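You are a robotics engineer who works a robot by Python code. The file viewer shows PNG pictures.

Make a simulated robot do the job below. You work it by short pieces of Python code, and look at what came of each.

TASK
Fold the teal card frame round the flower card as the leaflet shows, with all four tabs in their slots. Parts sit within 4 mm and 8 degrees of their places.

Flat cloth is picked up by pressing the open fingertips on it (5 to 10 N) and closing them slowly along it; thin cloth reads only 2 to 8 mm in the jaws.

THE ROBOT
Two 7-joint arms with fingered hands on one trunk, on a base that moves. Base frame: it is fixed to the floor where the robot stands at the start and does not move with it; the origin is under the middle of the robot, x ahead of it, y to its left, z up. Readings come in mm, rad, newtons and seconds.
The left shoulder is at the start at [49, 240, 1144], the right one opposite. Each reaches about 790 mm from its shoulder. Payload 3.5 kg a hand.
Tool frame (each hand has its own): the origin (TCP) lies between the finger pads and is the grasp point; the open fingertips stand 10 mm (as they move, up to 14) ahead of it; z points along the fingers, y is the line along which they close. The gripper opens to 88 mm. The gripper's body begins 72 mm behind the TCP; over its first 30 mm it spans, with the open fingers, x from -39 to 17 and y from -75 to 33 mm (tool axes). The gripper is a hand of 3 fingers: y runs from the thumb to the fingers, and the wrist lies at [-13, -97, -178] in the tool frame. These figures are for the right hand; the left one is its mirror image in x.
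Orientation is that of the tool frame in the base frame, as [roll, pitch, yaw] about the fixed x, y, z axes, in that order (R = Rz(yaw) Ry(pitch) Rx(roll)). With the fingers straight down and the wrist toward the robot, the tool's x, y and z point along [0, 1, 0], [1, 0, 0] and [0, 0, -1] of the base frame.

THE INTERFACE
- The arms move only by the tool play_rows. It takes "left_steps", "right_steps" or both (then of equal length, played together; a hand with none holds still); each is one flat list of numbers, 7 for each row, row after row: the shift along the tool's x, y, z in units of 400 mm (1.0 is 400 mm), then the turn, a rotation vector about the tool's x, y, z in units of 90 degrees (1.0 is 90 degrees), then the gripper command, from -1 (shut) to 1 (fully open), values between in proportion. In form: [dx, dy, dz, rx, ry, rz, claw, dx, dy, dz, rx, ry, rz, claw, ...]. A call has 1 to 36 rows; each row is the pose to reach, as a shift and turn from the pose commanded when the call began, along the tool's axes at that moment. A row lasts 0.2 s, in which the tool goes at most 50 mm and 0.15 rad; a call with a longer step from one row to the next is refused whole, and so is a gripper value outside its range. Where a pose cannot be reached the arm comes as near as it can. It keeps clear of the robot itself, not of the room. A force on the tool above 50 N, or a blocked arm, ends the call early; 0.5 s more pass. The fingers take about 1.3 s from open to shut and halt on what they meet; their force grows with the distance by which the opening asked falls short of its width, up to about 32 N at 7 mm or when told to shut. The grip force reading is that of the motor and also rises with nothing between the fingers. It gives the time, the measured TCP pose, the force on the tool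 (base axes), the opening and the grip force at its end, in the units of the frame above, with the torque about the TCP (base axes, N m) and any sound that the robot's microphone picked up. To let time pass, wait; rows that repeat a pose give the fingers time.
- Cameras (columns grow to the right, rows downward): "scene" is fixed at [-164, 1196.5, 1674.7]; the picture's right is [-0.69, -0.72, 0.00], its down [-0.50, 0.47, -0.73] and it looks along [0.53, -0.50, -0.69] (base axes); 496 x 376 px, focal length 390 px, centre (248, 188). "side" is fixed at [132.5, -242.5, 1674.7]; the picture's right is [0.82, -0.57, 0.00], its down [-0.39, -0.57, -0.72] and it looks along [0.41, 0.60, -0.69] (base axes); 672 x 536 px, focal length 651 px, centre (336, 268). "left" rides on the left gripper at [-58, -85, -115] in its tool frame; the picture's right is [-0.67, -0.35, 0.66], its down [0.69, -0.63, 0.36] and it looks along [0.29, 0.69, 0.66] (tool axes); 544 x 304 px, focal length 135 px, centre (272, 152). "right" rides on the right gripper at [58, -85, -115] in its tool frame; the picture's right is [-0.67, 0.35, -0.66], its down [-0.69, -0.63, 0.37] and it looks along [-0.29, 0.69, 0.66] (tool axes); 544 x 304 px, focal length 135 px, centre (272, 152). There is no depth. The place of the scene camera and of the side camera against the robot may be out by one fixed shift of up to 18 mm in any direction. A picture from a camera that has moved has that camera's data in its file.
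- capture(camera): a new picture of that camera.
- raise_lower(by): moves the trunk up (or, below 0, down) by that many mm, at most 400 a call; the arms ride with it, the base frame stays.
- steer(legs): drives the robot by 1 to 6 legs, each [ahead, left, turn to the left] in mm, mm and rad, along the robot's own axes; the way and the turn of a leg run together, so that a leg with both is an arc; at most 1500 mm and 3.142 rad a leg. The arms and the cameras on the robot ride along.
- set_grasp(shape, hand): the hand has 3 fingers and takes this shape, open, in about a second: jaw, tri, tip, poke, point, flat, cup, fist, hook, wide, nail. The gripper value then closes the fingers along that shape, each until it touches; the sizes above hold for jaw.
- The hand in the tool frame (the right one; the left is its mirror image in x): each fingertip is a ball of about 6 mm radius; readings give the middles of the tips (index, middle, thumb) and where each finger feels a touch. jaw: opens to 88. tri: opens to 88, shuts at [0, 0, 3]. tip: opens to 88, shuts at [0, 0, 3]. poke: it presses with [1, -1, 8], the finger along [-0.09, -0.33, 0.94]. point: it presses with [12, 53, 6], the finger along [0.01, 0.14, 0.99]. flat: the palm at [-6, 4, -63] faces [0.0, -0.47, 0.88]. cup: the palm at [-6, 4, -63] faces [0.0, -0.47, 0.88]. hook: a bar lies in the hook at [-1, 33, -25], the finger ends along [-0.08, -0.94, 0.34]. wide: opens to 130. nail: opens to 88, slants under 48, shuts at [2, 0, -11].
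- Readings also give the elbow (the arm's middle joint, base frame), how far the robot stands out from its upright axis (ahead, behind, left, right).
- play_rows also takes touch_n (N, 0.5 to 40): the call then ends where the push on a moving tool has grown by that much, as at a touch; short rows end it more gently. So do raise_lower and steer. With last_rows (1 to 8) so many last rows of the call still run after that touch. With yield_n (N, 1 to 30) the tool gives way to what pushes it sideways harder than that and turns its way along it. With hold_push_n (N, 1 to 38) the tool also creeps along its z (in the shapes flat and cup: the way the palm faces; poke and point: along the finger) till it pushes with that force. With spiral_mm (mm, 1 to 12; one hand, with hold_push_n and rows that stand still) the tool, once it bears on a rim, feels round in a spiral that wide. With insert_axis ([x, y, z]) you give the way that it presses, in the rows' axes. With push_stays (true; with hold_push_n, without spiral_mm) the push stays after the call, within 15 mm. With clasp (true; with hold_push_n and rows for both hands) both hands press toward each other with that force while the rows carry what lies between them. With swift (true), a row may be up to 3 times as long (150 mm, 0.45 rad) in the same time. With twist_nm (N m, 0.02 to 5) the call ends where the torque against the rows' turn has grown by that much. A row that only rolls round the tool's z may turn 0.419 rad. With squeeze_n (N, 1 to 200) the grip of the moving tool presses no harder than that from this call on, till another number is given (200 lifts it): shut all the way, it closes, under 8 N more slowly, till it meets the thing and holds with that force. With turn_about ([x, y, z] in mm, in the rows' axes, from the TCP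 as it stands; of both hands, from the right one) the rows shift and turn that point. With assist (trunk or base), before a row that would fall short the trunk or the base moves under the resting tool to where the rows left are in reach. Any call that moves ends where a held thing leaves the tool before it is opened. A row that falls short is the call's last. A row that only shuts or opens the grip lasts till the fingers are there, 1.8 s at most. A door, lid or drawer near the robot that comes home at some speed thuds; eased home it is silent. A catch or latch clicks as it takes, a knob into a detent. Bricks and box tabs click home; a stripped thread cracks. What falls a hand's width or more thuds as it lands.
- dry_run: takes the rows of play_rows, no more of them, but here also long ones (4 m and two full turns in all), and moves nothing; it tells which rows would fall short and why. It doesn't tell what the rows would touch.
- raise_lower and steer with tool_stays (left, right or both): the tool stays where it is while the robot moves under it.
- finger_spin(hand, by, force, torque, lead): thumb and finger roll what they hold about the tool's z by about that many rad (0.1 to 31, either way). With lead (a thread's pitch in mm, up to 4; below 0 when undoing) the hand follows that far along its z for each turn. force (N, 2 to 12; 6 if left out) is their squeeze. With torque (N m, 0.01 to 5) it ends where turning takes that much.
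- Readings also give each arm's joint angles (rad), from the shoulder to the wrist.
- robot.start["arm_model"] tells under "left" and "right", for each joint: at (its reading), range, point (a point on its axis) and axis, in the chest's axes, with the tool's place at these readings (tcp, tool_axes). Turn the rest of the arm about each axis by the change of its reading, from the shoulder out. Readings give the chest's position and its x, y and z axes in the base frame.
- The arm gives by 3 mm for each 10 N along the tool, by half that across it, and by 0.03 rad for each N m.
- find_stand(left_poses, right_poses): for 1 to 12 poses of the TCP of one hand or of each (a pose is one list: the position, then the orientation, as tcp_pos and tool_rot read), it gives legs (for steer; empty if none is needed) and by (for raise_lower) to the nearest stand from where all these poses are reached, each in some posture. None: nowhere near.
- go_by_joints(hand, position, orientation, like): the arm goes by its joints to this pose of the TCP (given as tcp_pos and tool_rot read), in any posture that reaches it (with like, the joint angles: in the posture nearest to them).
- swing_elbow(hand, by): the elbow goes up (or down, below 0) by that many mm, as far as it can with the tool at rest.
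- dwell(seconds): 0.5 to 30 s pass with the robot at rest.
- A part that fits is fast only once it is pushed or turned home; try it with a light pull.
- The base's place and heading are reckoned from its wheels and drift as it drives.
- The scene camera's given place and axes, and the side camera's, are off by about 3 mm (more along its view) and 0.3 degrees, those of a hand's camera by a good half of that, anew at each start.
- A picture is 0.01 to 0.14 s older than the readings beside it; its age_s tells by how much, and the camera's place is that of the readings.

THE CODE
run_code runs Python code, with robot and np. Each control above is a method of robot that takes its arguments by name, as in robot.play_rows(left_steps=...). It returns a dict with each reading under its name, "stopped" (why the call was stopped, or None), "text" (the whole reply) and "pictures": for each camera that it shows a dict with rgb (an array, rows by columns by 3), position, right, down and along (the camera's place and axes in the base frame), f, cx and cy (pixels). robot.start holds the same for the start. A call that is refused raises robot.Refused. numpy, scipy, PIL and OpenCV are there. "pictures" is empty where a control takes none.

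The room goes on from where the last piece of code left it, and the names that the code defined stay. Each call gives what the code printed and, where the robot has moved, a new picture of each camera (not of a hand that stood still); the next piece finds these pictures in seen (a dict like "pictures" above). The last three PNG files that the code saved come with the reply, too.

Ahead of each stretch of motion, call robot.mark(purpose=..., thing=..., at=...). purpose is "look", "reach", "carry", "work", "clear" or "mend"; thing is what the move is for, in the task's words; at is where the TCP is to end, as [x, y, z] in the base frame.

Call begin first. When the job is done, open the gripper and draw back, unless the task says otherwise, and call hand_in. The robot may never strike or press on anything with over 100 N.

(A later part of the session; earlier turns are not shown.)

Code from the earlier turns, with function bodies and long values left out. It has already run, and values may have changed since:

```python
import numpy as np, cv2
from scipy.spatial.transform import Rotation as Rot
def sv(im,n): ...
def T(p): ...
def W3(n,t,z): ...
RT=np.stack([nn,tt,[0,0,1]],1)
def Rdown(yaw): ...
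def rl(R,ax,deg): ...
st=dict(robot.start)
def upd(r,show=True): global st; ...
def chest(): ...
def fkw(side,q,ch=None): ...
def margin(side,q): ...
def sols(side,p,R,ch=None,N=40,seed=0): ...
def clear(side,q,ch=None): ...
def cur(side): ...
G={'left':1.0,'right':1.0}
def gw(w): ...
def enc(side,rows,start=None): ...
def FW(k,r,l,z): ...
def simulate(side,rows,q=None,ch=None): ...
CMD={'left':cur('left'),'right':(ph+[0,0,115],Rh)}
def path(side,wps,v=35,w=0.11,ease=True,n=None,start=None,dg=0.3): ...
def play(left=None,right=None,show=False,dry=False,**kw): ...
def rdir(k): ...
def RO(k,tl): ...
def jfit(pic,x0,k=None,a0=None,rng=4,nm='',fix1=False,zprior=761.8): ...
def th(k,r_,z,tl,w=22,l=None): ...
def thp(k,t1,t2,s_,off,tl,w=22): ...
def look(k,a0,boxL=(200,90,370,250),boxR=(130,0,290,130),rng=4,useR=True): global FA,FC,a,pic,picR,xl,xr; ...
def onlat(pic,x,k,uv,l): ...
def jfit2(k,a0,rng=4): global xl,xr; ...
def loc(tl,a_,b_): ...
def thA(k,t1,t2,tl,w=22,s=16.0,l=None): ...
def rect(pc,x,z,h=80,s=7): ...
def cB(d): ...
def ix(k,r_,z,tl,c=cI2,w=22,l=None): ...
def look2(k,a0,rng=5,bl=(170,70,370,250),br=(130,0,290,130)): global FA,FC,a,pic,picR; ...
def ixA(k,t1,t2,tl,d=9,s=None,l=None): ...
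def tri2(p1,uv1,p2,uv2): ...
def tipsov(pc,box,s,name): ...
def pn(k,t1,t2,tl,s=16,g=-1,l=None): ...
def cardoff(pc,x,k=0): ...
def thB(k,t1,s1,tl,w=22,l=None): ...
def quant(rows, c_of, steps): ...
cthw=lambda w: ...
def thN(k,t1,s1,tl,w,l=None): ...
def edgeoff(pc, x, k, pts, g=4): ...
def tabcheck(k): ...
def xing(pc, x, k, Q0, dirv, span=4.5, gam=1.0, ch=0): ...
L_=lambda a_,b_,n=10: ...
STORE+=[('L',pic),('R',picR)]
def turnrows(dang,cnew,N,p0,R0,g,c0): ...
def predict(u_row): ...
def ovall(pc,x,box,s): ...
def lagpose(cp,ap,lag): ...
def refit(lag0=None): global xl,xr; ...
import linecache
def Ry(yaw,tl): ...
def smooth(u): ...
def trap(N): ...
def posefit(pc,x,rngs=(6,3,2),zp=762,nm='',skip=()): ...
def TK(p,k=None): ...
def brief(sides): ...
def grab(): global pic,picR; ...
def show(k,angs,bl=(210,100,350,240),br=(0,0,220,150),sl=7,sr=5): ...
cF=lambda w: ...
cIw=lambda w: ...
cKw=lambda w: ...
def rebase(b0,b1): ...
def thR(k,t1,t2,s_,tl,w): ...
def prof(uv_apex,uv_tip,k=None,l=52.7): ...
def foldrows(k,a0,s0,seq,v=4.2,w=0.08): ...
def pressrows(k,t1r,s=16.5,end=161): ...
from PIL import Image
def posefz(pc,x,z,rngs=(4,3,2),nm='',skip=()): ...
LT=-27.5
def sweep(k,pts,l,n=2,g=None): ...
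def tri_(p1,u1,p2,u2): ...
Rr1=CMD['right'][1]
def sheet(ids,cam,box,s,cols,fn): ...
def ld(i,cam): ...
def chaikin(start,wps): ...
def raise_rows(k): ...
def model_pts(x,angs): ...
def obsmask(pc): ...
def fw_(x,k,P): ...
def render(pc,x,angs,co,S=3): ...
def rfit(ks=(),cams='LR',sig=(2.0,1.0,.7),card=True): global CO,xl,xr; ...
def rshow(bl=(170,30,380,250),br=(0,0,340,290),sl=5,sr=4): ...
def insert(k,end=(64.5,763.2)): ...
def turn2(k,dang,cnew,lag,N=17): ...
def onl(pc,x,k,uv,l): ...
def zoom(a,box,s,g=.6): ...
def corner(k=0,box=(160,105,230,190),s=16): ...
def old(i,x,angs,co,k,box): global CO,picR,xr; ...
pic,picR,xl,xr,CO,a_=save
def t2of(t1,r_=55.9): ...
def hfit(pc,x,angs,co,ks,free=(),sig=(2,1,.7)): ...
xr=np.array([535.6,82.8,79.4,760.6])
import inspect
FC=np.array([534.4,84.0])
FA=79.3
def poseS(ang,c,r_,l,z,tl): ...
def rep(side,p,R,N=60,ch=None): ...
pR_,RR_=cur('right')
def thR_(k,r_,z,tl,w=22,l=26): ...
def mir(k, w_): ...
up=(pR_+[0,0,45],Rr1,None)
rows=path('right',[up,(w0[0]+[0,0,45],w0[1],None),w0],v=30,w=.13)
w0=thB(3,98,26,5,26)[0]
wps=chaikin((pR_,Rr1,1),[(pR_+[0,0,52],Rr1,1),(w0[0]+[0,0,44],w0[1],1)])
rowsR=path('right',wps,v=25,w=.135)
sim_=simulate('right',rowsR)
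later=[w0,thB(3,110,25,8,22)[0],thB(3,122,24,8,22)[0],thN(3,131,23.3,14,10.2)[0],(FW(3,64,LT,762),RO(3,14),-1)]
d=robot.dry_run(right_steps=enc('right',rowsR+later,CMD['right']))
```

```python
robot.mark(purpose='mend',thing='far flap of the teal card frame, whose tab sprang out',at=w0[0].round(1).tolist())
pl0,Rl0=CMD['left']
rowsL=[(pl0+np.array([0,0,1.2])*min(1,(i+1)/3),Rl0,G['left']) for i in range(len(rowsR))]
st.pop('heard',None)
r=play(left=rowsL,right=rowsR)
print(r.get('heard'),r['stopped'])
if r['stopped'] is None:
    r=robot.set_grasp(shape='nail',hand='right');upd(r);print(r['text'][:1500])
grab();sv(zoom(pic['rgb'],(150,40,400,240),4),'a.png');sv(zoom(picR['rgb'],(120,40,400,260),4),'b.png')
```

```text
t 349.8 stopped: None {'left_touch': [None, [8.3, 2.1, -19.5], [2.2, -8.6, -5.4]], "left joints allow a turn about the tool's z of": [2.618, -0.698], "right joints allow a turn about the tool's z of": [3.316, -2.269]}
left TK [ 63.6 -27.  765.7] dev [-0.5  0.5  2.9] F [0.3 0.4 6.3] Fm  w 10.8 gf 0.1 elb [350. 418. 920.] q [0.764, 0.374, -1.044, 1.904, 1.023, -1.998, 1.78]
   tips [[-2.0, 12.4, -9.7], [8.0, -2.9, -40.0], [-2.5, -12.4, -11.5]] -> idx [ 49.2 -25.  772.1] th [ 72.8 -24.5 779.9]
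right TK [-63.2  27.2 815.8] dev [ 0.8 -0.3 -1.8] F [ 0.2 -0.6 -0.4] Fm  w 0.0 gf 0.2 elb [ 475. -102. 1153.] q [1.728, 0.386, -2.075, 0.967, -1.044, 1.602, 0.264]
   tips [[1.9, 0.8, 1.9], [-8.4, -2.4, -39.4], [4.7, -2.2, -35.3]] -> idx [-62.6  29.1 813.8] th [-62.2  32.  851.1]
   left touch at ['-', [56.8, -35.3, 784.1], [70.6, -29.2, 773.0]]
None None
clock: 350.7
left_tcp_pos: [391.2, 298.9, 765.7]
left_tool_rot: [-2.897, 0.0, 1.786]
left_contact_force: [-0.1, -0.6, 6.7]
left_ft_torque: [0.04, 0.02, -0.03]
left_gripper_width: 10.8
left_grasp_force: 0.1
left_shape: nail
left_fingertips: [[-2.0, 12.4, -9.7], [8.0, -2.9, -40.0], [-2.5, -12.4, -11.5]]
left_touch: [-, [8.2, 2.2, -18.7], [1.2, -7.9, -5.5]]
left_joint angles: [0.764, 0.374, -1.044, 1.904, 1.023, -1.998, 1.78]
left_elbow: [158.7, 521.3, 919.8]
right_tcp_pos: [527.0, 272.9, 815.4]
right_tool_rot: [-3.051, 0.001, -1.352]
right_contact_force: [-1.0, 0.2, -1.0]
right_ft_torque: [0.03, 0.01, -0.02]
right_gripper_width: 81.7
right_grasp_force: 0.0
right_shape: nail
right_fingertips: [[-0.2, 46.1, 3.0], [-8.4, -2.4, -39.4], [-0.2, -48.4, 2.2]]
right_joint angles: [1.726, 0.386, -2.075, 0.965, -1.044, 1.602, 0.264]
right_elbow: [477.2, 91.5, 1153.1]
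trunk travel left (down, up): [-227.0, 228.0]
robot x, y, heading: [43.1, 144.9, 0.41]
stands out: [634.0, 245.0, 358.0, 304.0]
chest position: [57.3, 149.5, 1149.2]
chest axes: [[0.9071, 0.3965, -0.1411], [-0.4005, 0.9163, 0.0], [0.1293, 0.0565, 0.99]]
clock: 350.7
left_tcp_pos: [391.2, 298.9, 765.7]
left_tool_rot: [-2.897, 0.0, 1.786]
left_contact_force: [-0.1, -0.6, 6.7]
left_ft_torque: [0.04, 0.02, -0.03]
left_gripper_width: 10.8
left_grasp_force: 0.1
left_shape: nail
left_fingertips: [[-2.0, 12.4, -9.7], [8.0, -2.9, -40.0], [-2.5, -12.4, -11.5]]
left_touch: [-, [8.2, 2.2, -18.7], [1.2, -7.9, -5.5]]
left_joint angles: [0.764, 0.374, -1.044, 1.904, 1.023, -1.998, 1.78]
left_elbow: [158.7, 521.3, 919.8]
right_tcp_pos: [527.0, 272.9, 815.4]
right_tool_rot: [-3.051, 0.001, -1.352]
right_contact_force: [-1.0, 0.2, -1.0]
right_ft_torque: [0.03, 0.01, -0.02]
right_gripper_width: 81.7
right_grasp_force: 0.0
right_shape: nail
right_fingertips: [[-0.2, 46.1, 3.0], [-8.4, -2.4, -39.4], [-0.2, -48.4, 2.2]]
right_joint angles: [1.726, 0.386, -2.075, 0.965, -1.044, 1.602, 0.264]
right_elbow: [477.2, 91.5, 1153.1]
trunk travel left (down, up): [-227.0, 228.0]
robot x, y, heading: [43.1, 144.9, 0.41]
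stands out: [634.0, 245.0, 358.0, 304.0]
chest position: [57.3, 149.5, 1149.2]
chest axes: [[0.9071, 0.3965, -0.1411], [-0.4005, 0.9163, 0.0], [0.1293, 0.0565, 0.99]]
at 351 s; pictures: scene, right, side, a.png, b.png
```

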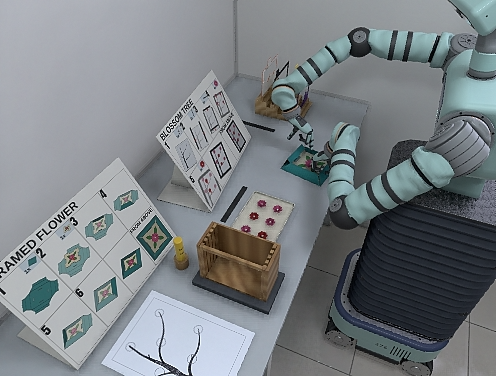

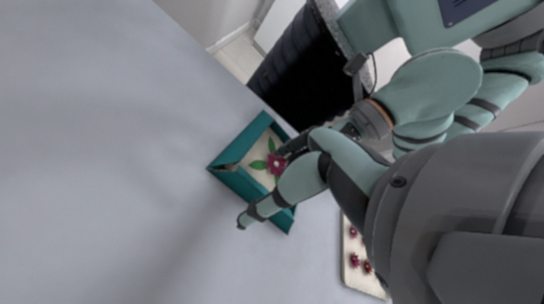

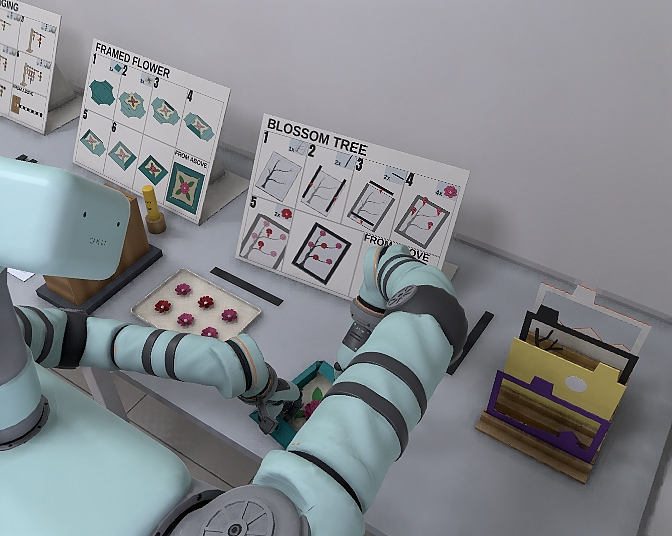

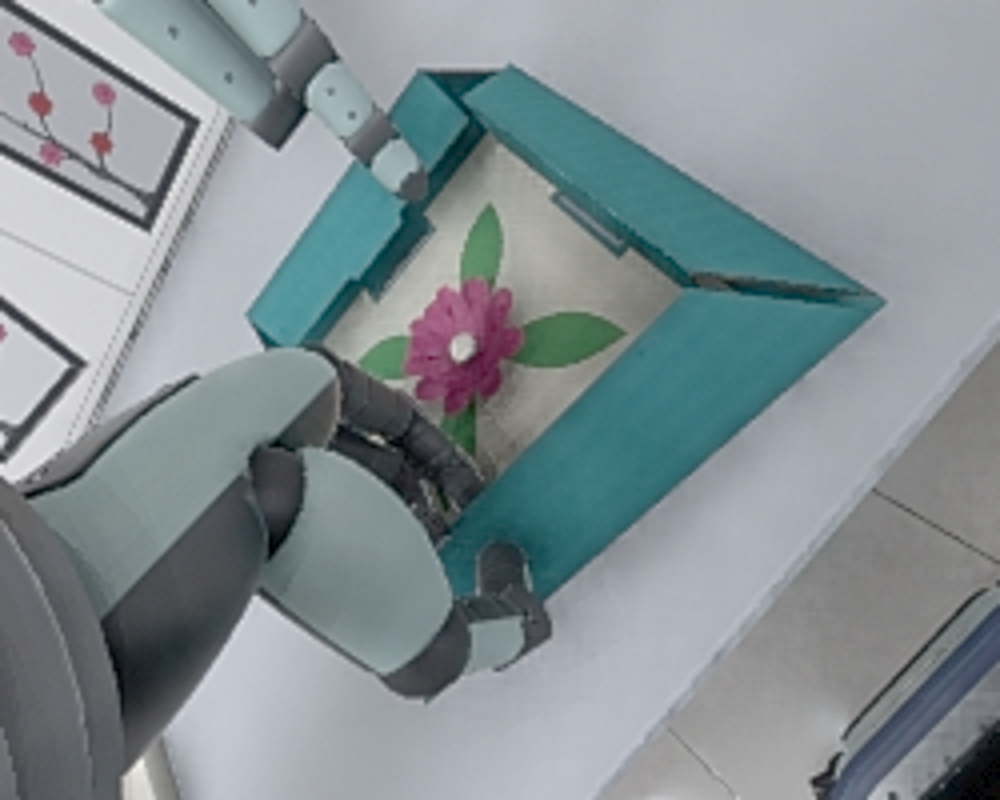

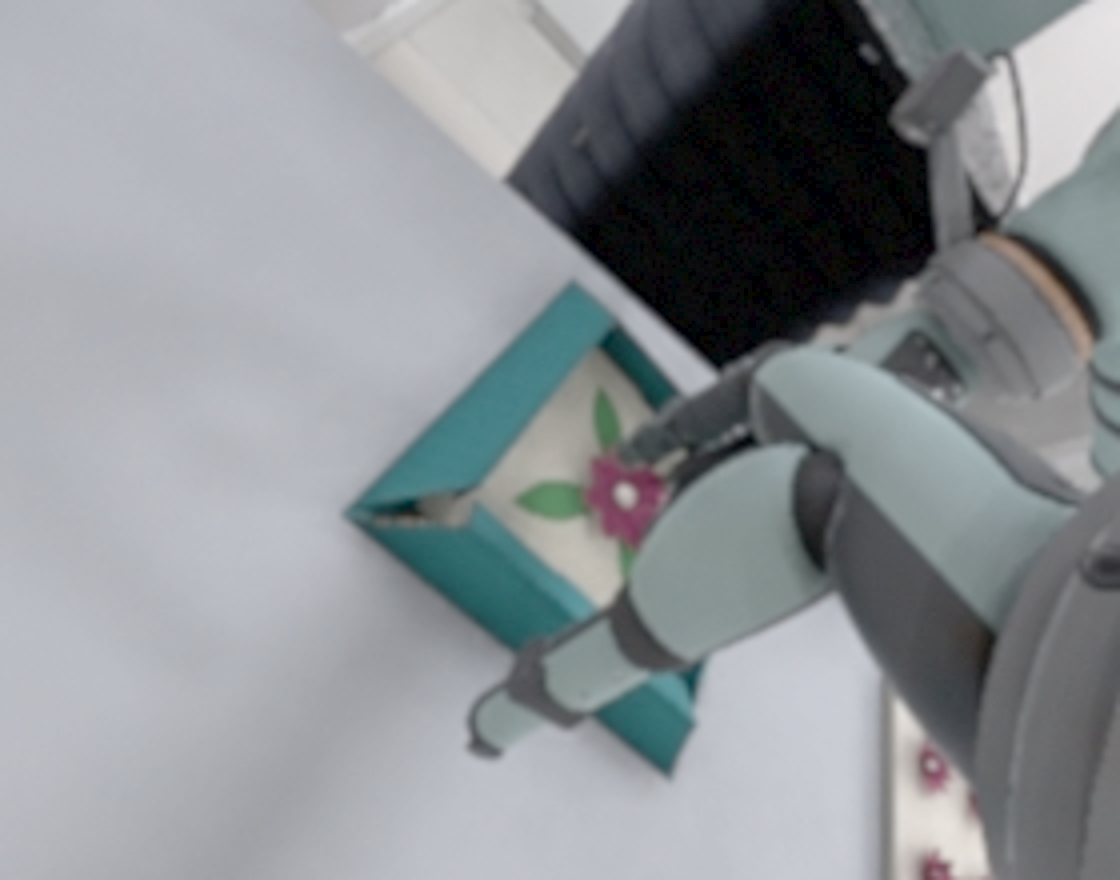

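```python
G['right']=1
pm,Rm=cur('right');print(TK(pm,3),np.degrees(Rot.from_matrix(RO(3,5).T@Rm).as_rotvec()))
xr_old=xr.copy()
rfit([3]);rshow()
```

```text
[ 63.5 -27.3 815.4] [ 0.19 -0.08 -0.24]
L [535.47  84.62  79.47 760.64] R [534.26  84.51  79.47 759.59] card [ 0.88  0.58 -1.06] {3: (104.3, 120.1)} rms 0.072
at 351 s; pictures: a.png, b.png
```

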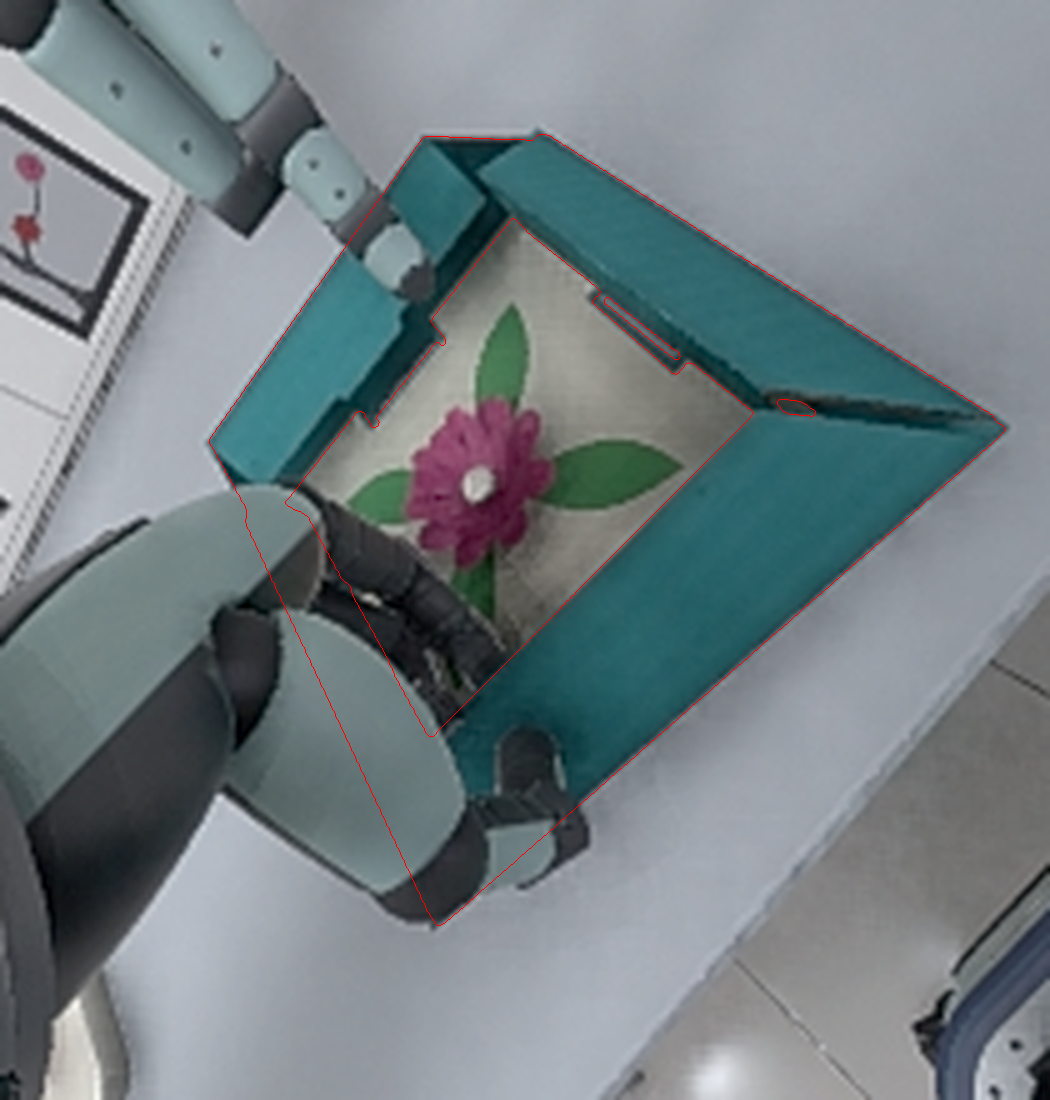

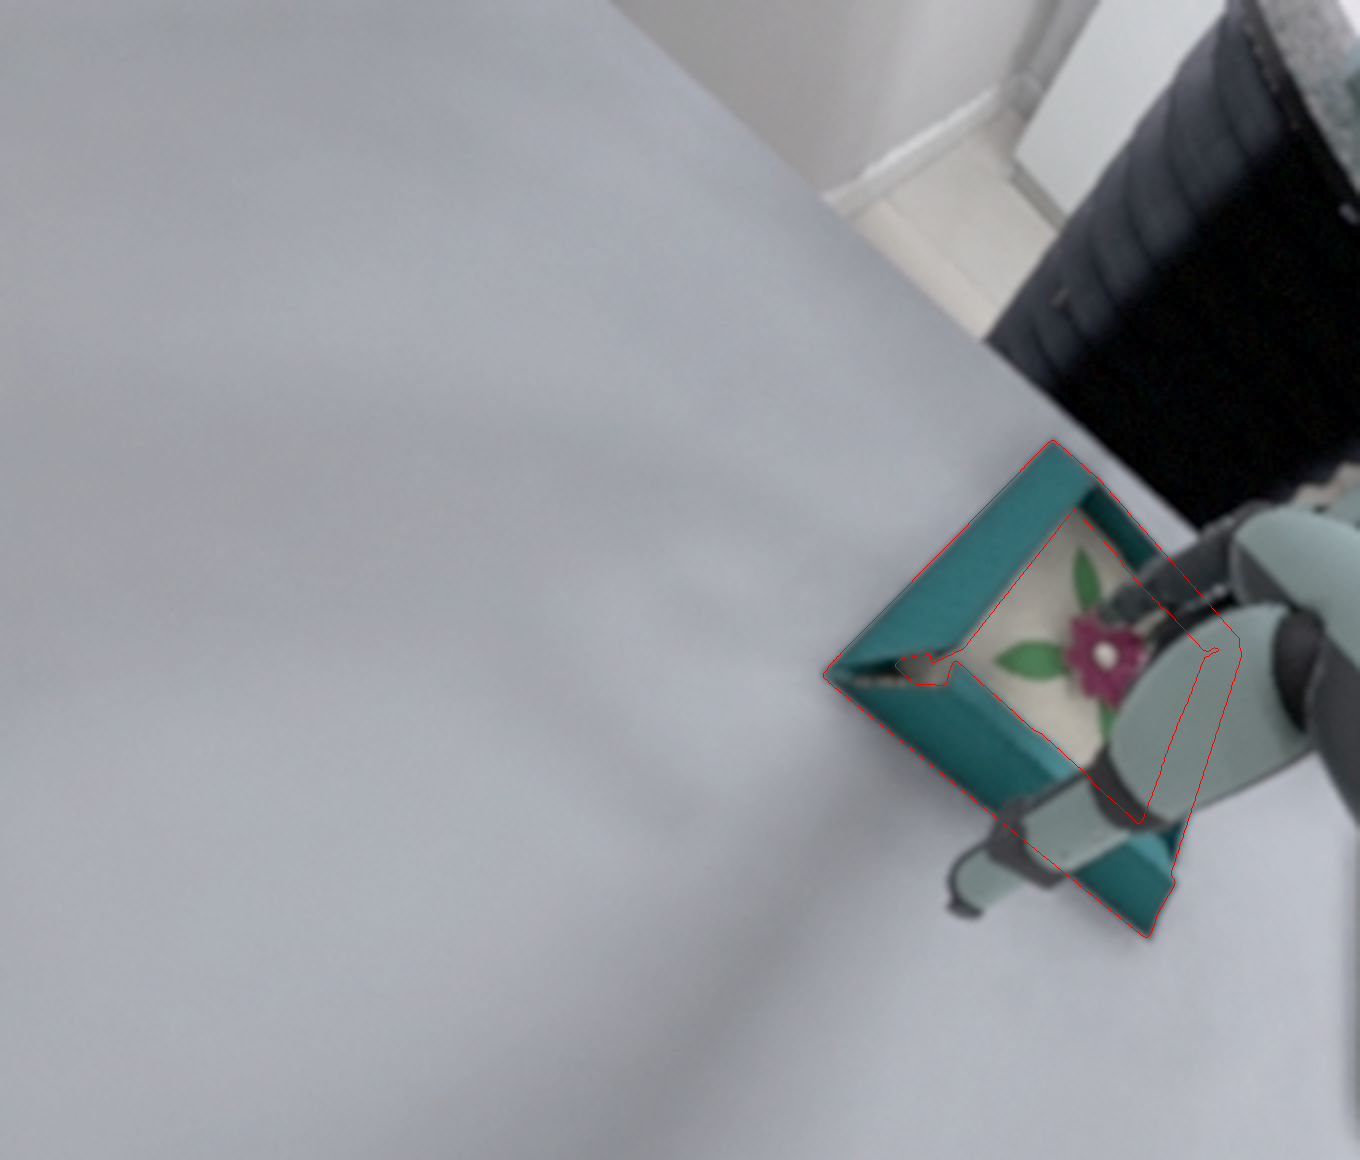

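```python
FC=np.array([535.2,84.3]);FA=79.45;K=3
CMD['right']=(pm+[0,0,.2],CMD['right'][1])
w0=thB(3,98,26,5,26)[0]
hs=[40,36,31,24,16,9,3.5,0,0];gs=[62,44,32,26,26,26,26,26,26]
rows=[(w0[0]+[0,0,h],w0[1],gw(g_)) for h,g_ in zip(hs,gs)]
robot.mark(purpose='mend',thing='far flap of the teal card frame',at=w0[0].round(1).tolist())
st.pop('heard',None)
r=play(right=rows,squeeze_n=6)
print(r.get('heard'),r['stopped'])
grab();rfit([3]);sv(zoom(pic['rgb'],(150,40,400,240),4),'a.png');sv(zoom(picR['rgb'],(150,60,400,260),4),'b.png')
```

```text
t 353.6 stopped: None {'left_touch': [None, [7.5, 2.9, -19.9], [1.5, -6.7, -6.6]], "right joints allow a turn about the tool's z of": [3.316, -2.094]}
right TK [ 65.2 -27.3 772. ] dev [ 1.1  0.2 -1.6] F [-0.4 -0.   0.4] Fm  w 26.5 gf 0.1 elb [ 469.  -91. 1118.] q [1.627, 0.307, -2.086, 0.819, -1.059, 1.602, 0.211]
   tips [[1.5, 18.4, -10.8], [-7.6, -3.1, -40.4], [1.0, -19.9, -10.8]] -> idx [ 45.9 -28.9 781.1] th [ 84.  -28.3 784.6]
   left touch at ['-', [-56.5, 34.2, 784.3], [-69.0, 28.2, 773.7]]
None None
L [535.52  84.04  79.26 760.77] R [535.46  84.02  79.45 758.94] card [ 1.89  0.32 -0.48] {3: (104.8, 121.6)} rms 0.14
at 354 s; pictures: scene, right, side, a.png, b.png
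```

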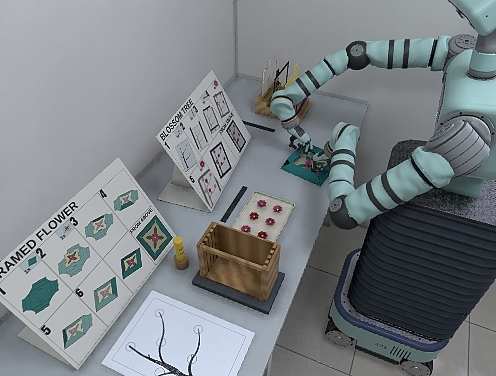

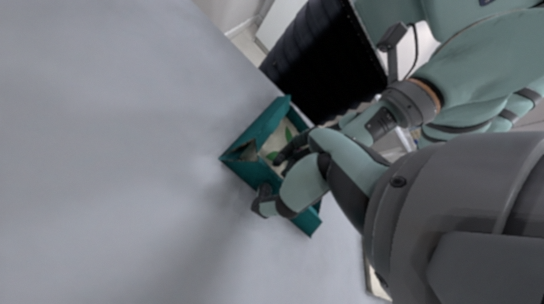

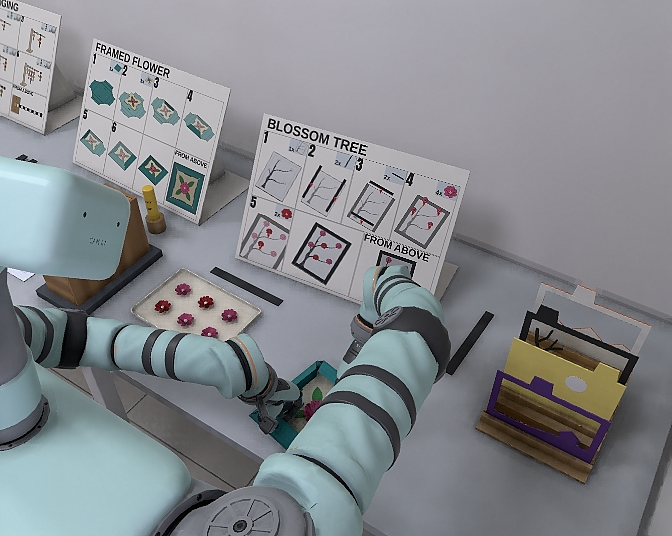

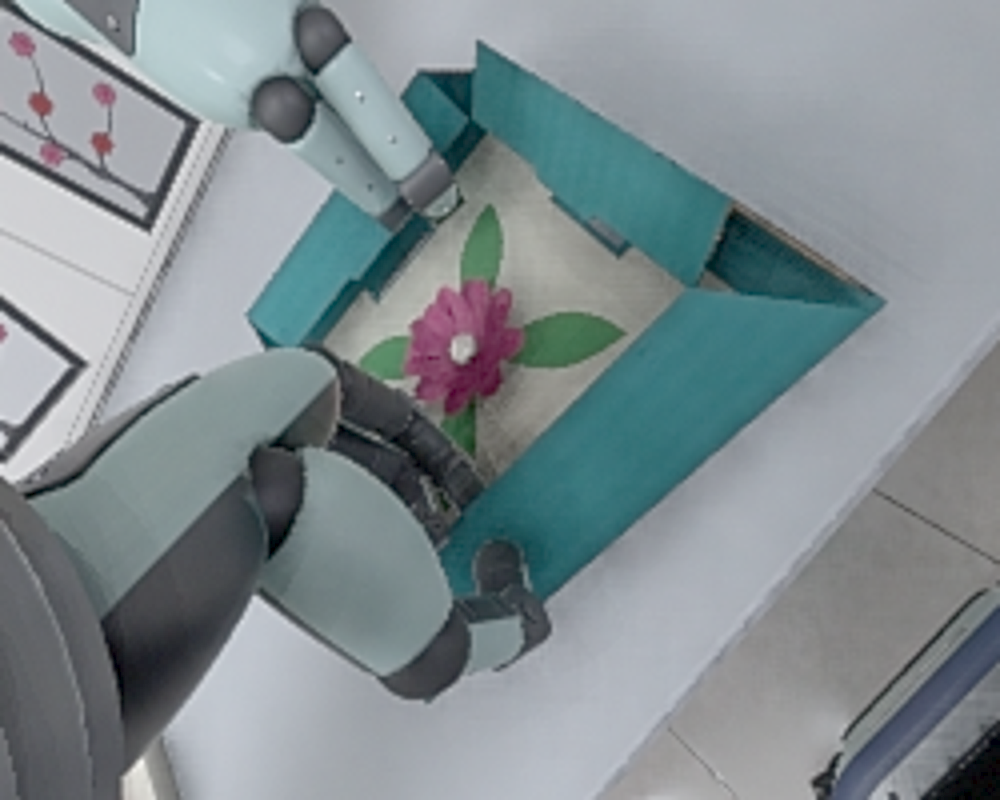

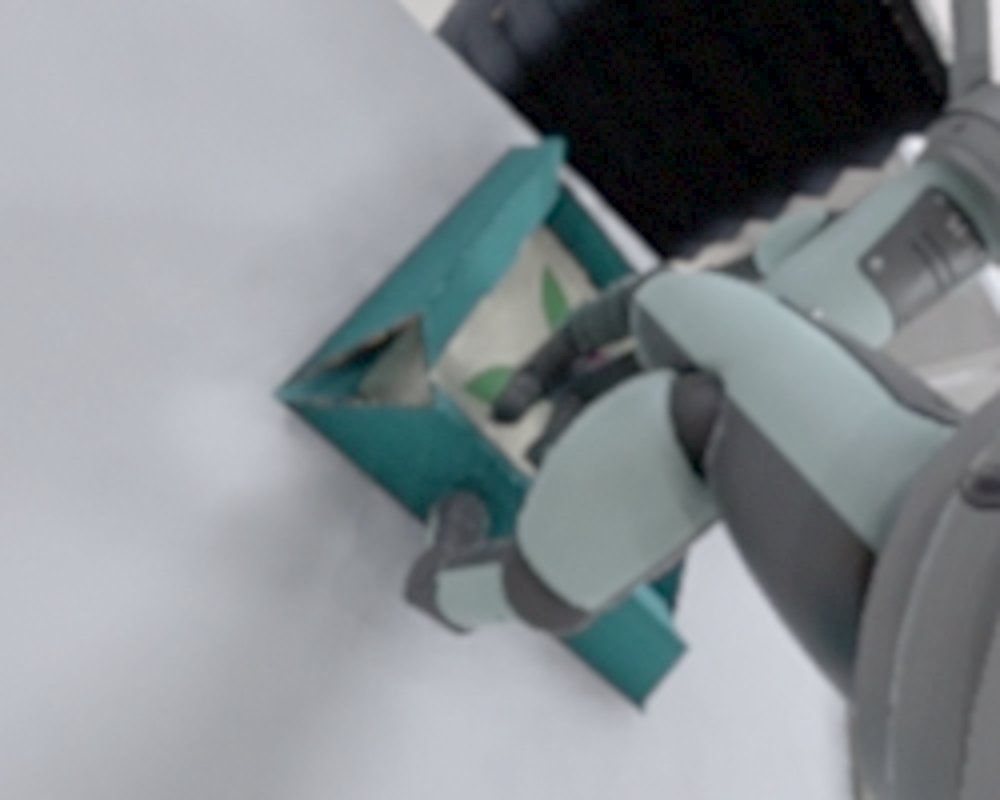

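```python
import os,glob
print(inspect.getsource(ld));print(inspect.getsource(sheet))
fs=sorted(glob.glob('pics/*'));print(len(fs));print(fs[-30:])
print(type(STORE),len(STORE))
j=[f for f in fs if f.endswith('json')]
print(open(j[-1]).read()[:600] if j else None)
im=Image.open([f for f in fs if f.endswith('png')][-1]);print(im.info)
```

```text
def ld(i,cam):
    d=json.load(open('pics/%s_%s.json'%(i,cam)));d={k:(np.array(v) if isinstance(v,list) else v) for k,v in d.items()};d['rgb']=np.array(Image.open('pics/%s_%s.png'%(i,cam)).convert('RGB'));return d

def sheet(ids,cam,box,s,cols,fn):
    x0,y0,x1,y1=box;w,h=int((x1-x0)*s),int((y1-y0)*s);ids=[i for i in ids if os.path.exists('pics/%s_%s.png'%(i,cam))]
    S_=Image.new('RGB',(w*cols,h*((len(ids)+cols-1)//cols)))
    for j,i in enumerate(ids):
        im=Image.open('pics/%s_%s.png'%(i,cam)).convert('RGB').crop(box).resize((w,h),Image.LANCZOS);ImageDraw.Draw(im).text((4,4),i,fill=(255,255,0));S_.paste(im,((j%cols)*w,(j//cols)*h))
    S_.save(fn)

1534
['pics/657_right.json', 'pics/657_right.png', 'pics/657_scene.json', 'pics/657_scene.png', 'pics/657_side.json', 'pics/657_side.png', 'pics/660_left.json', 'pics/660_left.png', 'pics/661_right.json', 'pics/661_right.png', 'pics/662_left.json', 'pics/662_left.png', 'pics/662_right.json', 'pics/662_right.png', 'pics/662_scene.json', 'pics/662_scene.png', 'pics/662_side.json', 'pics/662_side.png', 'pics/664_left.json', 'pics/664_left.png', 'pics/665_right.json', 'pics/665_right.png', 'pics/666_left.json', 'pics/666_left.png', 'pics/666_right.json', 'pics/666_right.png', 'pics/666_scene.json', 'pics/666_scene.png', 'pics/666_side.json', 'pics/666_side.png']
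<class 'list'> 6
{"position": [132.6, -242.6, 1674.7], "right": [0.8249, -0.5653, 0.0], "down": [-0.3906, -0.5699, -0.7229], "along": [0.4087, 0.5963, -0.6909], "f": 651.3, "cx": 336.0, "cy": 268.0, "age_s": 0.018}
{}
at 354 s; pictures: none, as the robot has not moved
```

```python
ids=sorted({os.path.basename(f).split('_')[0] for f in fs})
idR=[i for i in ids if os.path.exists('pics/%s_right.png'%i)]
idS=[i for i in ids if os.path.exists('pics/%s_side.png'%i)]
print(idR);print(idS)
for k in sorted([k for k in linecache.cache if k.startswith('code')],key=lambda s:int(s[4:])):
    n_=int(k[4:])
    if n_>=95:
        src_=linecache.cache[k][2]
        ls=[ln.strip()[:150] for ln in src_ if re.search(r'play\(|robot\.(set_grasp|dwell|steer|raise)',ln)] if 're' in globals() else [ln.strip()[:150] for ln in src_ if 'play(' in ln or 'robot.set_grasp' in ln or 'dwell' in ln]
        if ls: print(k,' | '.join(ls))
```

```text
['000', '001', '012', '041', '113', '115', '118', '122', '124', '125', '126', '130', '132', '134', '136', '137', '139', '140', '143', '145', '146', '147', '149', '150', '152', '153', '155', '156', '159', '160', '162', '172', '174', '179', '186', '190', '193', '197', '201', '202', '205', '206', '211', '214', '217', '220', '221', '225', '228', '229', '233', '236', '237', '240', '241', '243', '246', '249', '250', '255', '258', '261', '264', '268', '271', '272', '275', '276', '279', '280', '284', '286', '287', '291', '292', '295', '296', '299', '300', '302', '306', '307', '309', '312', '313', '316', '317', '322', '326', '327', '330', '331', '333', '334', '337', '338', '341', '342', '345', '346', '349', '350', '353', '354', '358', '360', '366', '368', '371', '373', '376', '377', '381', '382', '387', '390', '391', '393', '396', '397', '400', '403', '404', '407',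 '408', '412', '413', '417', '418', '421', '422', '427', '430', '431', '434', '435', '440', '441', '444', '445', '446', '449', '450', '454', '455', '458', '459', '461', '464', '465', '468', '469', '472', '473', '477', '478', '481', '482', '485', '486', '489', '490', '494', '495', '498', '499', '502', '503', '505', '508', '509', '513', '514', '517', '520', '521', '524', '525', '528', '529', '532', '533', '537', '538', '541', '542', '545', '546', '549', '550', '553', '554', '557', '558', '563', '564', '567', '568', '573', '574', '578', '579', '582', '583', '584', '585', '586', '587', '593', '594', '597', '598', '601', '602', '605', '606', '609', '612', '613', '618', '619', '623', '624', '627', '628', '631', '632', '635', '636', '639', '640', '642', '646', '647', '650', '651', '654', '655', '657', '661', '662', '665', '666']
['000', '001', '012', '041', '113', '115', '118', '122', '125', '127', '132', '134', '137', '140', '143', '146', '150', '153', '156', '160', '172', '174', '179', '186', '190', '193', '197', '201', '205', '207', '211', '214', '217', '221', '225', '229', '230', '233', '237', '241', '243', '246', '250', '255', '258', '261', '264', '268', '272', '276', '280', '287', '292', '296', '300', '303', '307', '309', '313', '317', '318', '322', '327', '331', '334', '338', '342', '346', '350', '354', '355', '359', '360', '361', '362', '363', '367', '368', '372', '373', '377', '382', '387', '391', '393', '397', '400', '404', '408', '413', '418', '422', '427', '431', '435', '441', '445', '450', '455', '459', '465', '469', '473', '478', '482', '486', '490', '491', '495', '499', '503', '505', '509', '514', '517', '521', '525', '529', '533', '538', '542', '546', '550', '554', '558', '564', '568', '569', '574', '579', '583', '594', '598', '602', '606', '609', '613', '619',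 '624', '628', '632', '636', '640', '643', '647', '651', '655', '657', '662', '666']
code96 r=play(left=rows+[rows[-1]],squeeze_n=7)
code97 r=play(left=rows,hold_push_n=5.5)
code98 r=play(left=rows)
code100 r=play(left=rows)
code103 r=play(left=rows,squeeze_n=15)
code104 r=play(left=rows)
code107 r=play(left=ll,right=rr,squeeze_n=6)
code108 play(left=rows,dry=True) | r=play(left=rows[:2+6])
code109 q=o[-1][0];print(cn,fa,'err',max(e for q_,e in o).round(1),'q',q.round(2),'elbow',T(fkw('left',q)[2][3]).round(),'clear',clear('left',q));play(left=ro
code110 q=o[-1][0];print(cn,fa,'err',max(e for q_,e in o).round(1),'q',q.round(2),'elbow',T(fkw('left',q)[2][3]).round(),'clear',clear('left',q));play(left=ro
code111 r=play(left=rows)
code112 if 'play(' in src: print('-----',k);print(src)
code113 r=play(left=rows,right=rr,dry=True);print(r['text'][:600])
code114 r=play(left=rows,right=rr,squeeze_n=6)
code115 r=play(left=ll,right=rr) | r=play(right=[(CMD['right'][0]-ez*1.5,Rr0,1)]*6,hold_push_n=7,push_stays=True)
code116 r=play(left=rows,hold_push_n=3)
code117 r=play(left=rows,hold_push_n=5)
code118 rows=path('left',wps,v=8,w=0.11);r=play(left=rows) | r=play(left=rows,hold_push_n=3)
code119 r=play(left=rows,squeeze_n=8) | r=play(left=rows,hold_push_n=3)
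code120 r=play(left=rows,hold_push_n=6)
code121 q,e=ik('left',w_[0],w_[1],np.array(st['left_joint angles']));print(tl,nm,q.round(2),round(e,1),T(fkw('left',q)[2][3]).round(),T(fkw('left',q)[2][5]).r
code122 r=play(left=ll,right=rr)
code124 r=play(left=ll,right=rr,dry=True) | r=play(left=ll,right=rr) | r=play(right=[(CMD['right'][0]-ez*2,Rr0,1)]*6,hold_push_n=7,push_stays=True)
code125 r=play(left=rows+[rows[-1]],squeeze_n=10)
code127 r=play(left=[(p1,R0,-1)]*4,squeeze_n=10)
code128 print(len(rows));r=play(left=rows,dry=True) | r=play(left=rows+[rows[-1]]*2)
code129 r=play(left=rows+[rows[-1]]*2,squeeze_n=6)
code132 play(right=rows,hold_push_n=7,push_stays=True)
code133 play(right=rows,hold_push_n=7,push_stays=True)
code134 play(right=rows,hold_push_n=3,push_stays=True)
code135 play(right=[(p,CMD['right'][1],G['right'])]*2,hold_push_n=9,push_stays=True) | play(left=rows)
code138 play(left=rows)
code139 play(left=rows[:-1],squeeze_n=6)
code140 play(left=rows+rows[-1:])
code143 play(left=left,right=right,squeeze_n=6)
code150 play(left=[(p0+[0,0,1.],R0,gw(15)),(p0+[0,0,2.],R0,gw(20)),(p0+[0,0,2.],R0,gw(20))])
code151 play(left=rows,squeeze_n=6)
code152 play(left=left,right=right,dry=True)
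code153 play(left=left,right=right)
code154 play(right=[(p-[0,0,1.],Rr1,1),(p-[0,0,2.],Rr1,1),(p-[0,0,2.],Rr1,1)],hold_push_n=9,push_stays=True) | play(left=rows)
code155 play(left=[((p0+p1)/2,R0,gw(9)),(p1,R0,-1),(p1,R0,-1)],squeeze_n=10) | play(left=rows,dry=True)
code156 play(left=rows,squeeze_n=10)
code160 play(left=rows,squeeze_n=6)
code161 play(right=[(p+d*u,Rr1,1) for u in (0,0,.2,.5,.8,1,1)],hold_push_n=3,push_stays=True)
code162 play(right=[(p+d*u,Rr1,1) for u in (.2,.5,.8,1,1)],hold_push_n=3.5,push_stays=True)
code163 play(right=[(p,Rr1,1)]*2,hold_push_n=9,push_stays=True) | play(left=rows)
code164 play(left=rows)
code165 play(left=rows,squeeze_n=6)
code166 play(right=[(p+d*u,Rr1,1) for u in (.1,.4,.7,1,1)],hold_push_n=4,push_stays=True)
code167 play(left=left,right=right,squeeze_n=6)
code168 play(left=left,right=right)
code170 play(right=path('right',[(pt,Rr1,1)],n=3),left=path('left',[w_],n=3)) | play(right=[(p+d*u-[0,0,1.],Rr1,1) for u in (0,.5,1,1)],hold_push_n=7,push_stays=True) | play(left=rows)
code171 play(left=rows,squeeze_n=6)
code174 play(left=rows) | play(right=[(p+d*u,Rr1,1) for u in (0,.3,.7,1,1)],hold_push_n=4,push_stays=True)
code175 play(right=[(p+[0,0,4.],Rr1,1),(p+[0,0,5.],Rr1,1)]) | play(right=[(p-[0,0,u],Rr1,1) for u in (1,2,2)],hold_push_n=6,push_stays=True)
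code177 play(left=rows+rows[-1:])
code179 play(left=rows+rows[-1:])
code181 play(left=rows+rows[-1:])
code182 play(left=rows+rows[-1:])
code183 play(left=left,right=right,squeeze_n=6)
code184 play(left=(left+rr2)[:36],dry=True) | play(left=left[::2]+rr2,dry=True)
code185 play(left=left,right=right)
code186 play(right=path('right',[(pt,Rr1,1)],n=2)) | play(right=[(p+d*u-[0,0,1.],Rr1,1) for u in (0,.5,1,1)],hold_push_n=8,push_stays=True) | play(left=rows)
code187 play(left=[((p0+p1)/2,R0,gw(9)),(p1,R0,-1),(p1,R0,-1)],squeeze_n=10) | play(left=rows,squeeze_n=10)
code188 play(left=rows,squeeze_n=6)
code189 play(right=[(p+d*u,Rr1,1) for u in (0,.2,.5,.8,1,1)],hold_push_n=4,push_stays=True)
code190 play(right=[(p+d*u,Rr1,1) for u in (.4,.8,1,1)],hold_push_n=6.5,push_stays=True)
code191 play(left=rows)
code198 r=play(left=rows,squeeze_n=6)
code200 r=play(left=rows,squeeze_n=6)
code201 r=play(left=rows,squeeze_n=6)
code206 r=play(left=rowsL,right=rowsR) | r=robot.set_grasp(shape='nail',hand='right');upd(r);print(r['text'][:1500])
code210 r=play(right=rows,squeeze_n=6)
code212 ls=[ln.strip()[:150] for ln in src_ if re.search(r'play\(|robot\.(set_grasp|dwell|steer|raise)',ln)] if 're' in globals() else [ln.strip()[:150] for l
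at 354 s; pictures: none, as the robot has not moved
```

```python
sel=[i for i in idS if int(i)>=418]
print(len(sel))
sheet(sel[:30],'side',(235,320,405,490),1.75,6,'a.png')
sheet(sel[30:],'side',(235,320,405,490),1.75,6,'b.png')
```

```text
60
at 354 s; pictures: a.png, b.png
```

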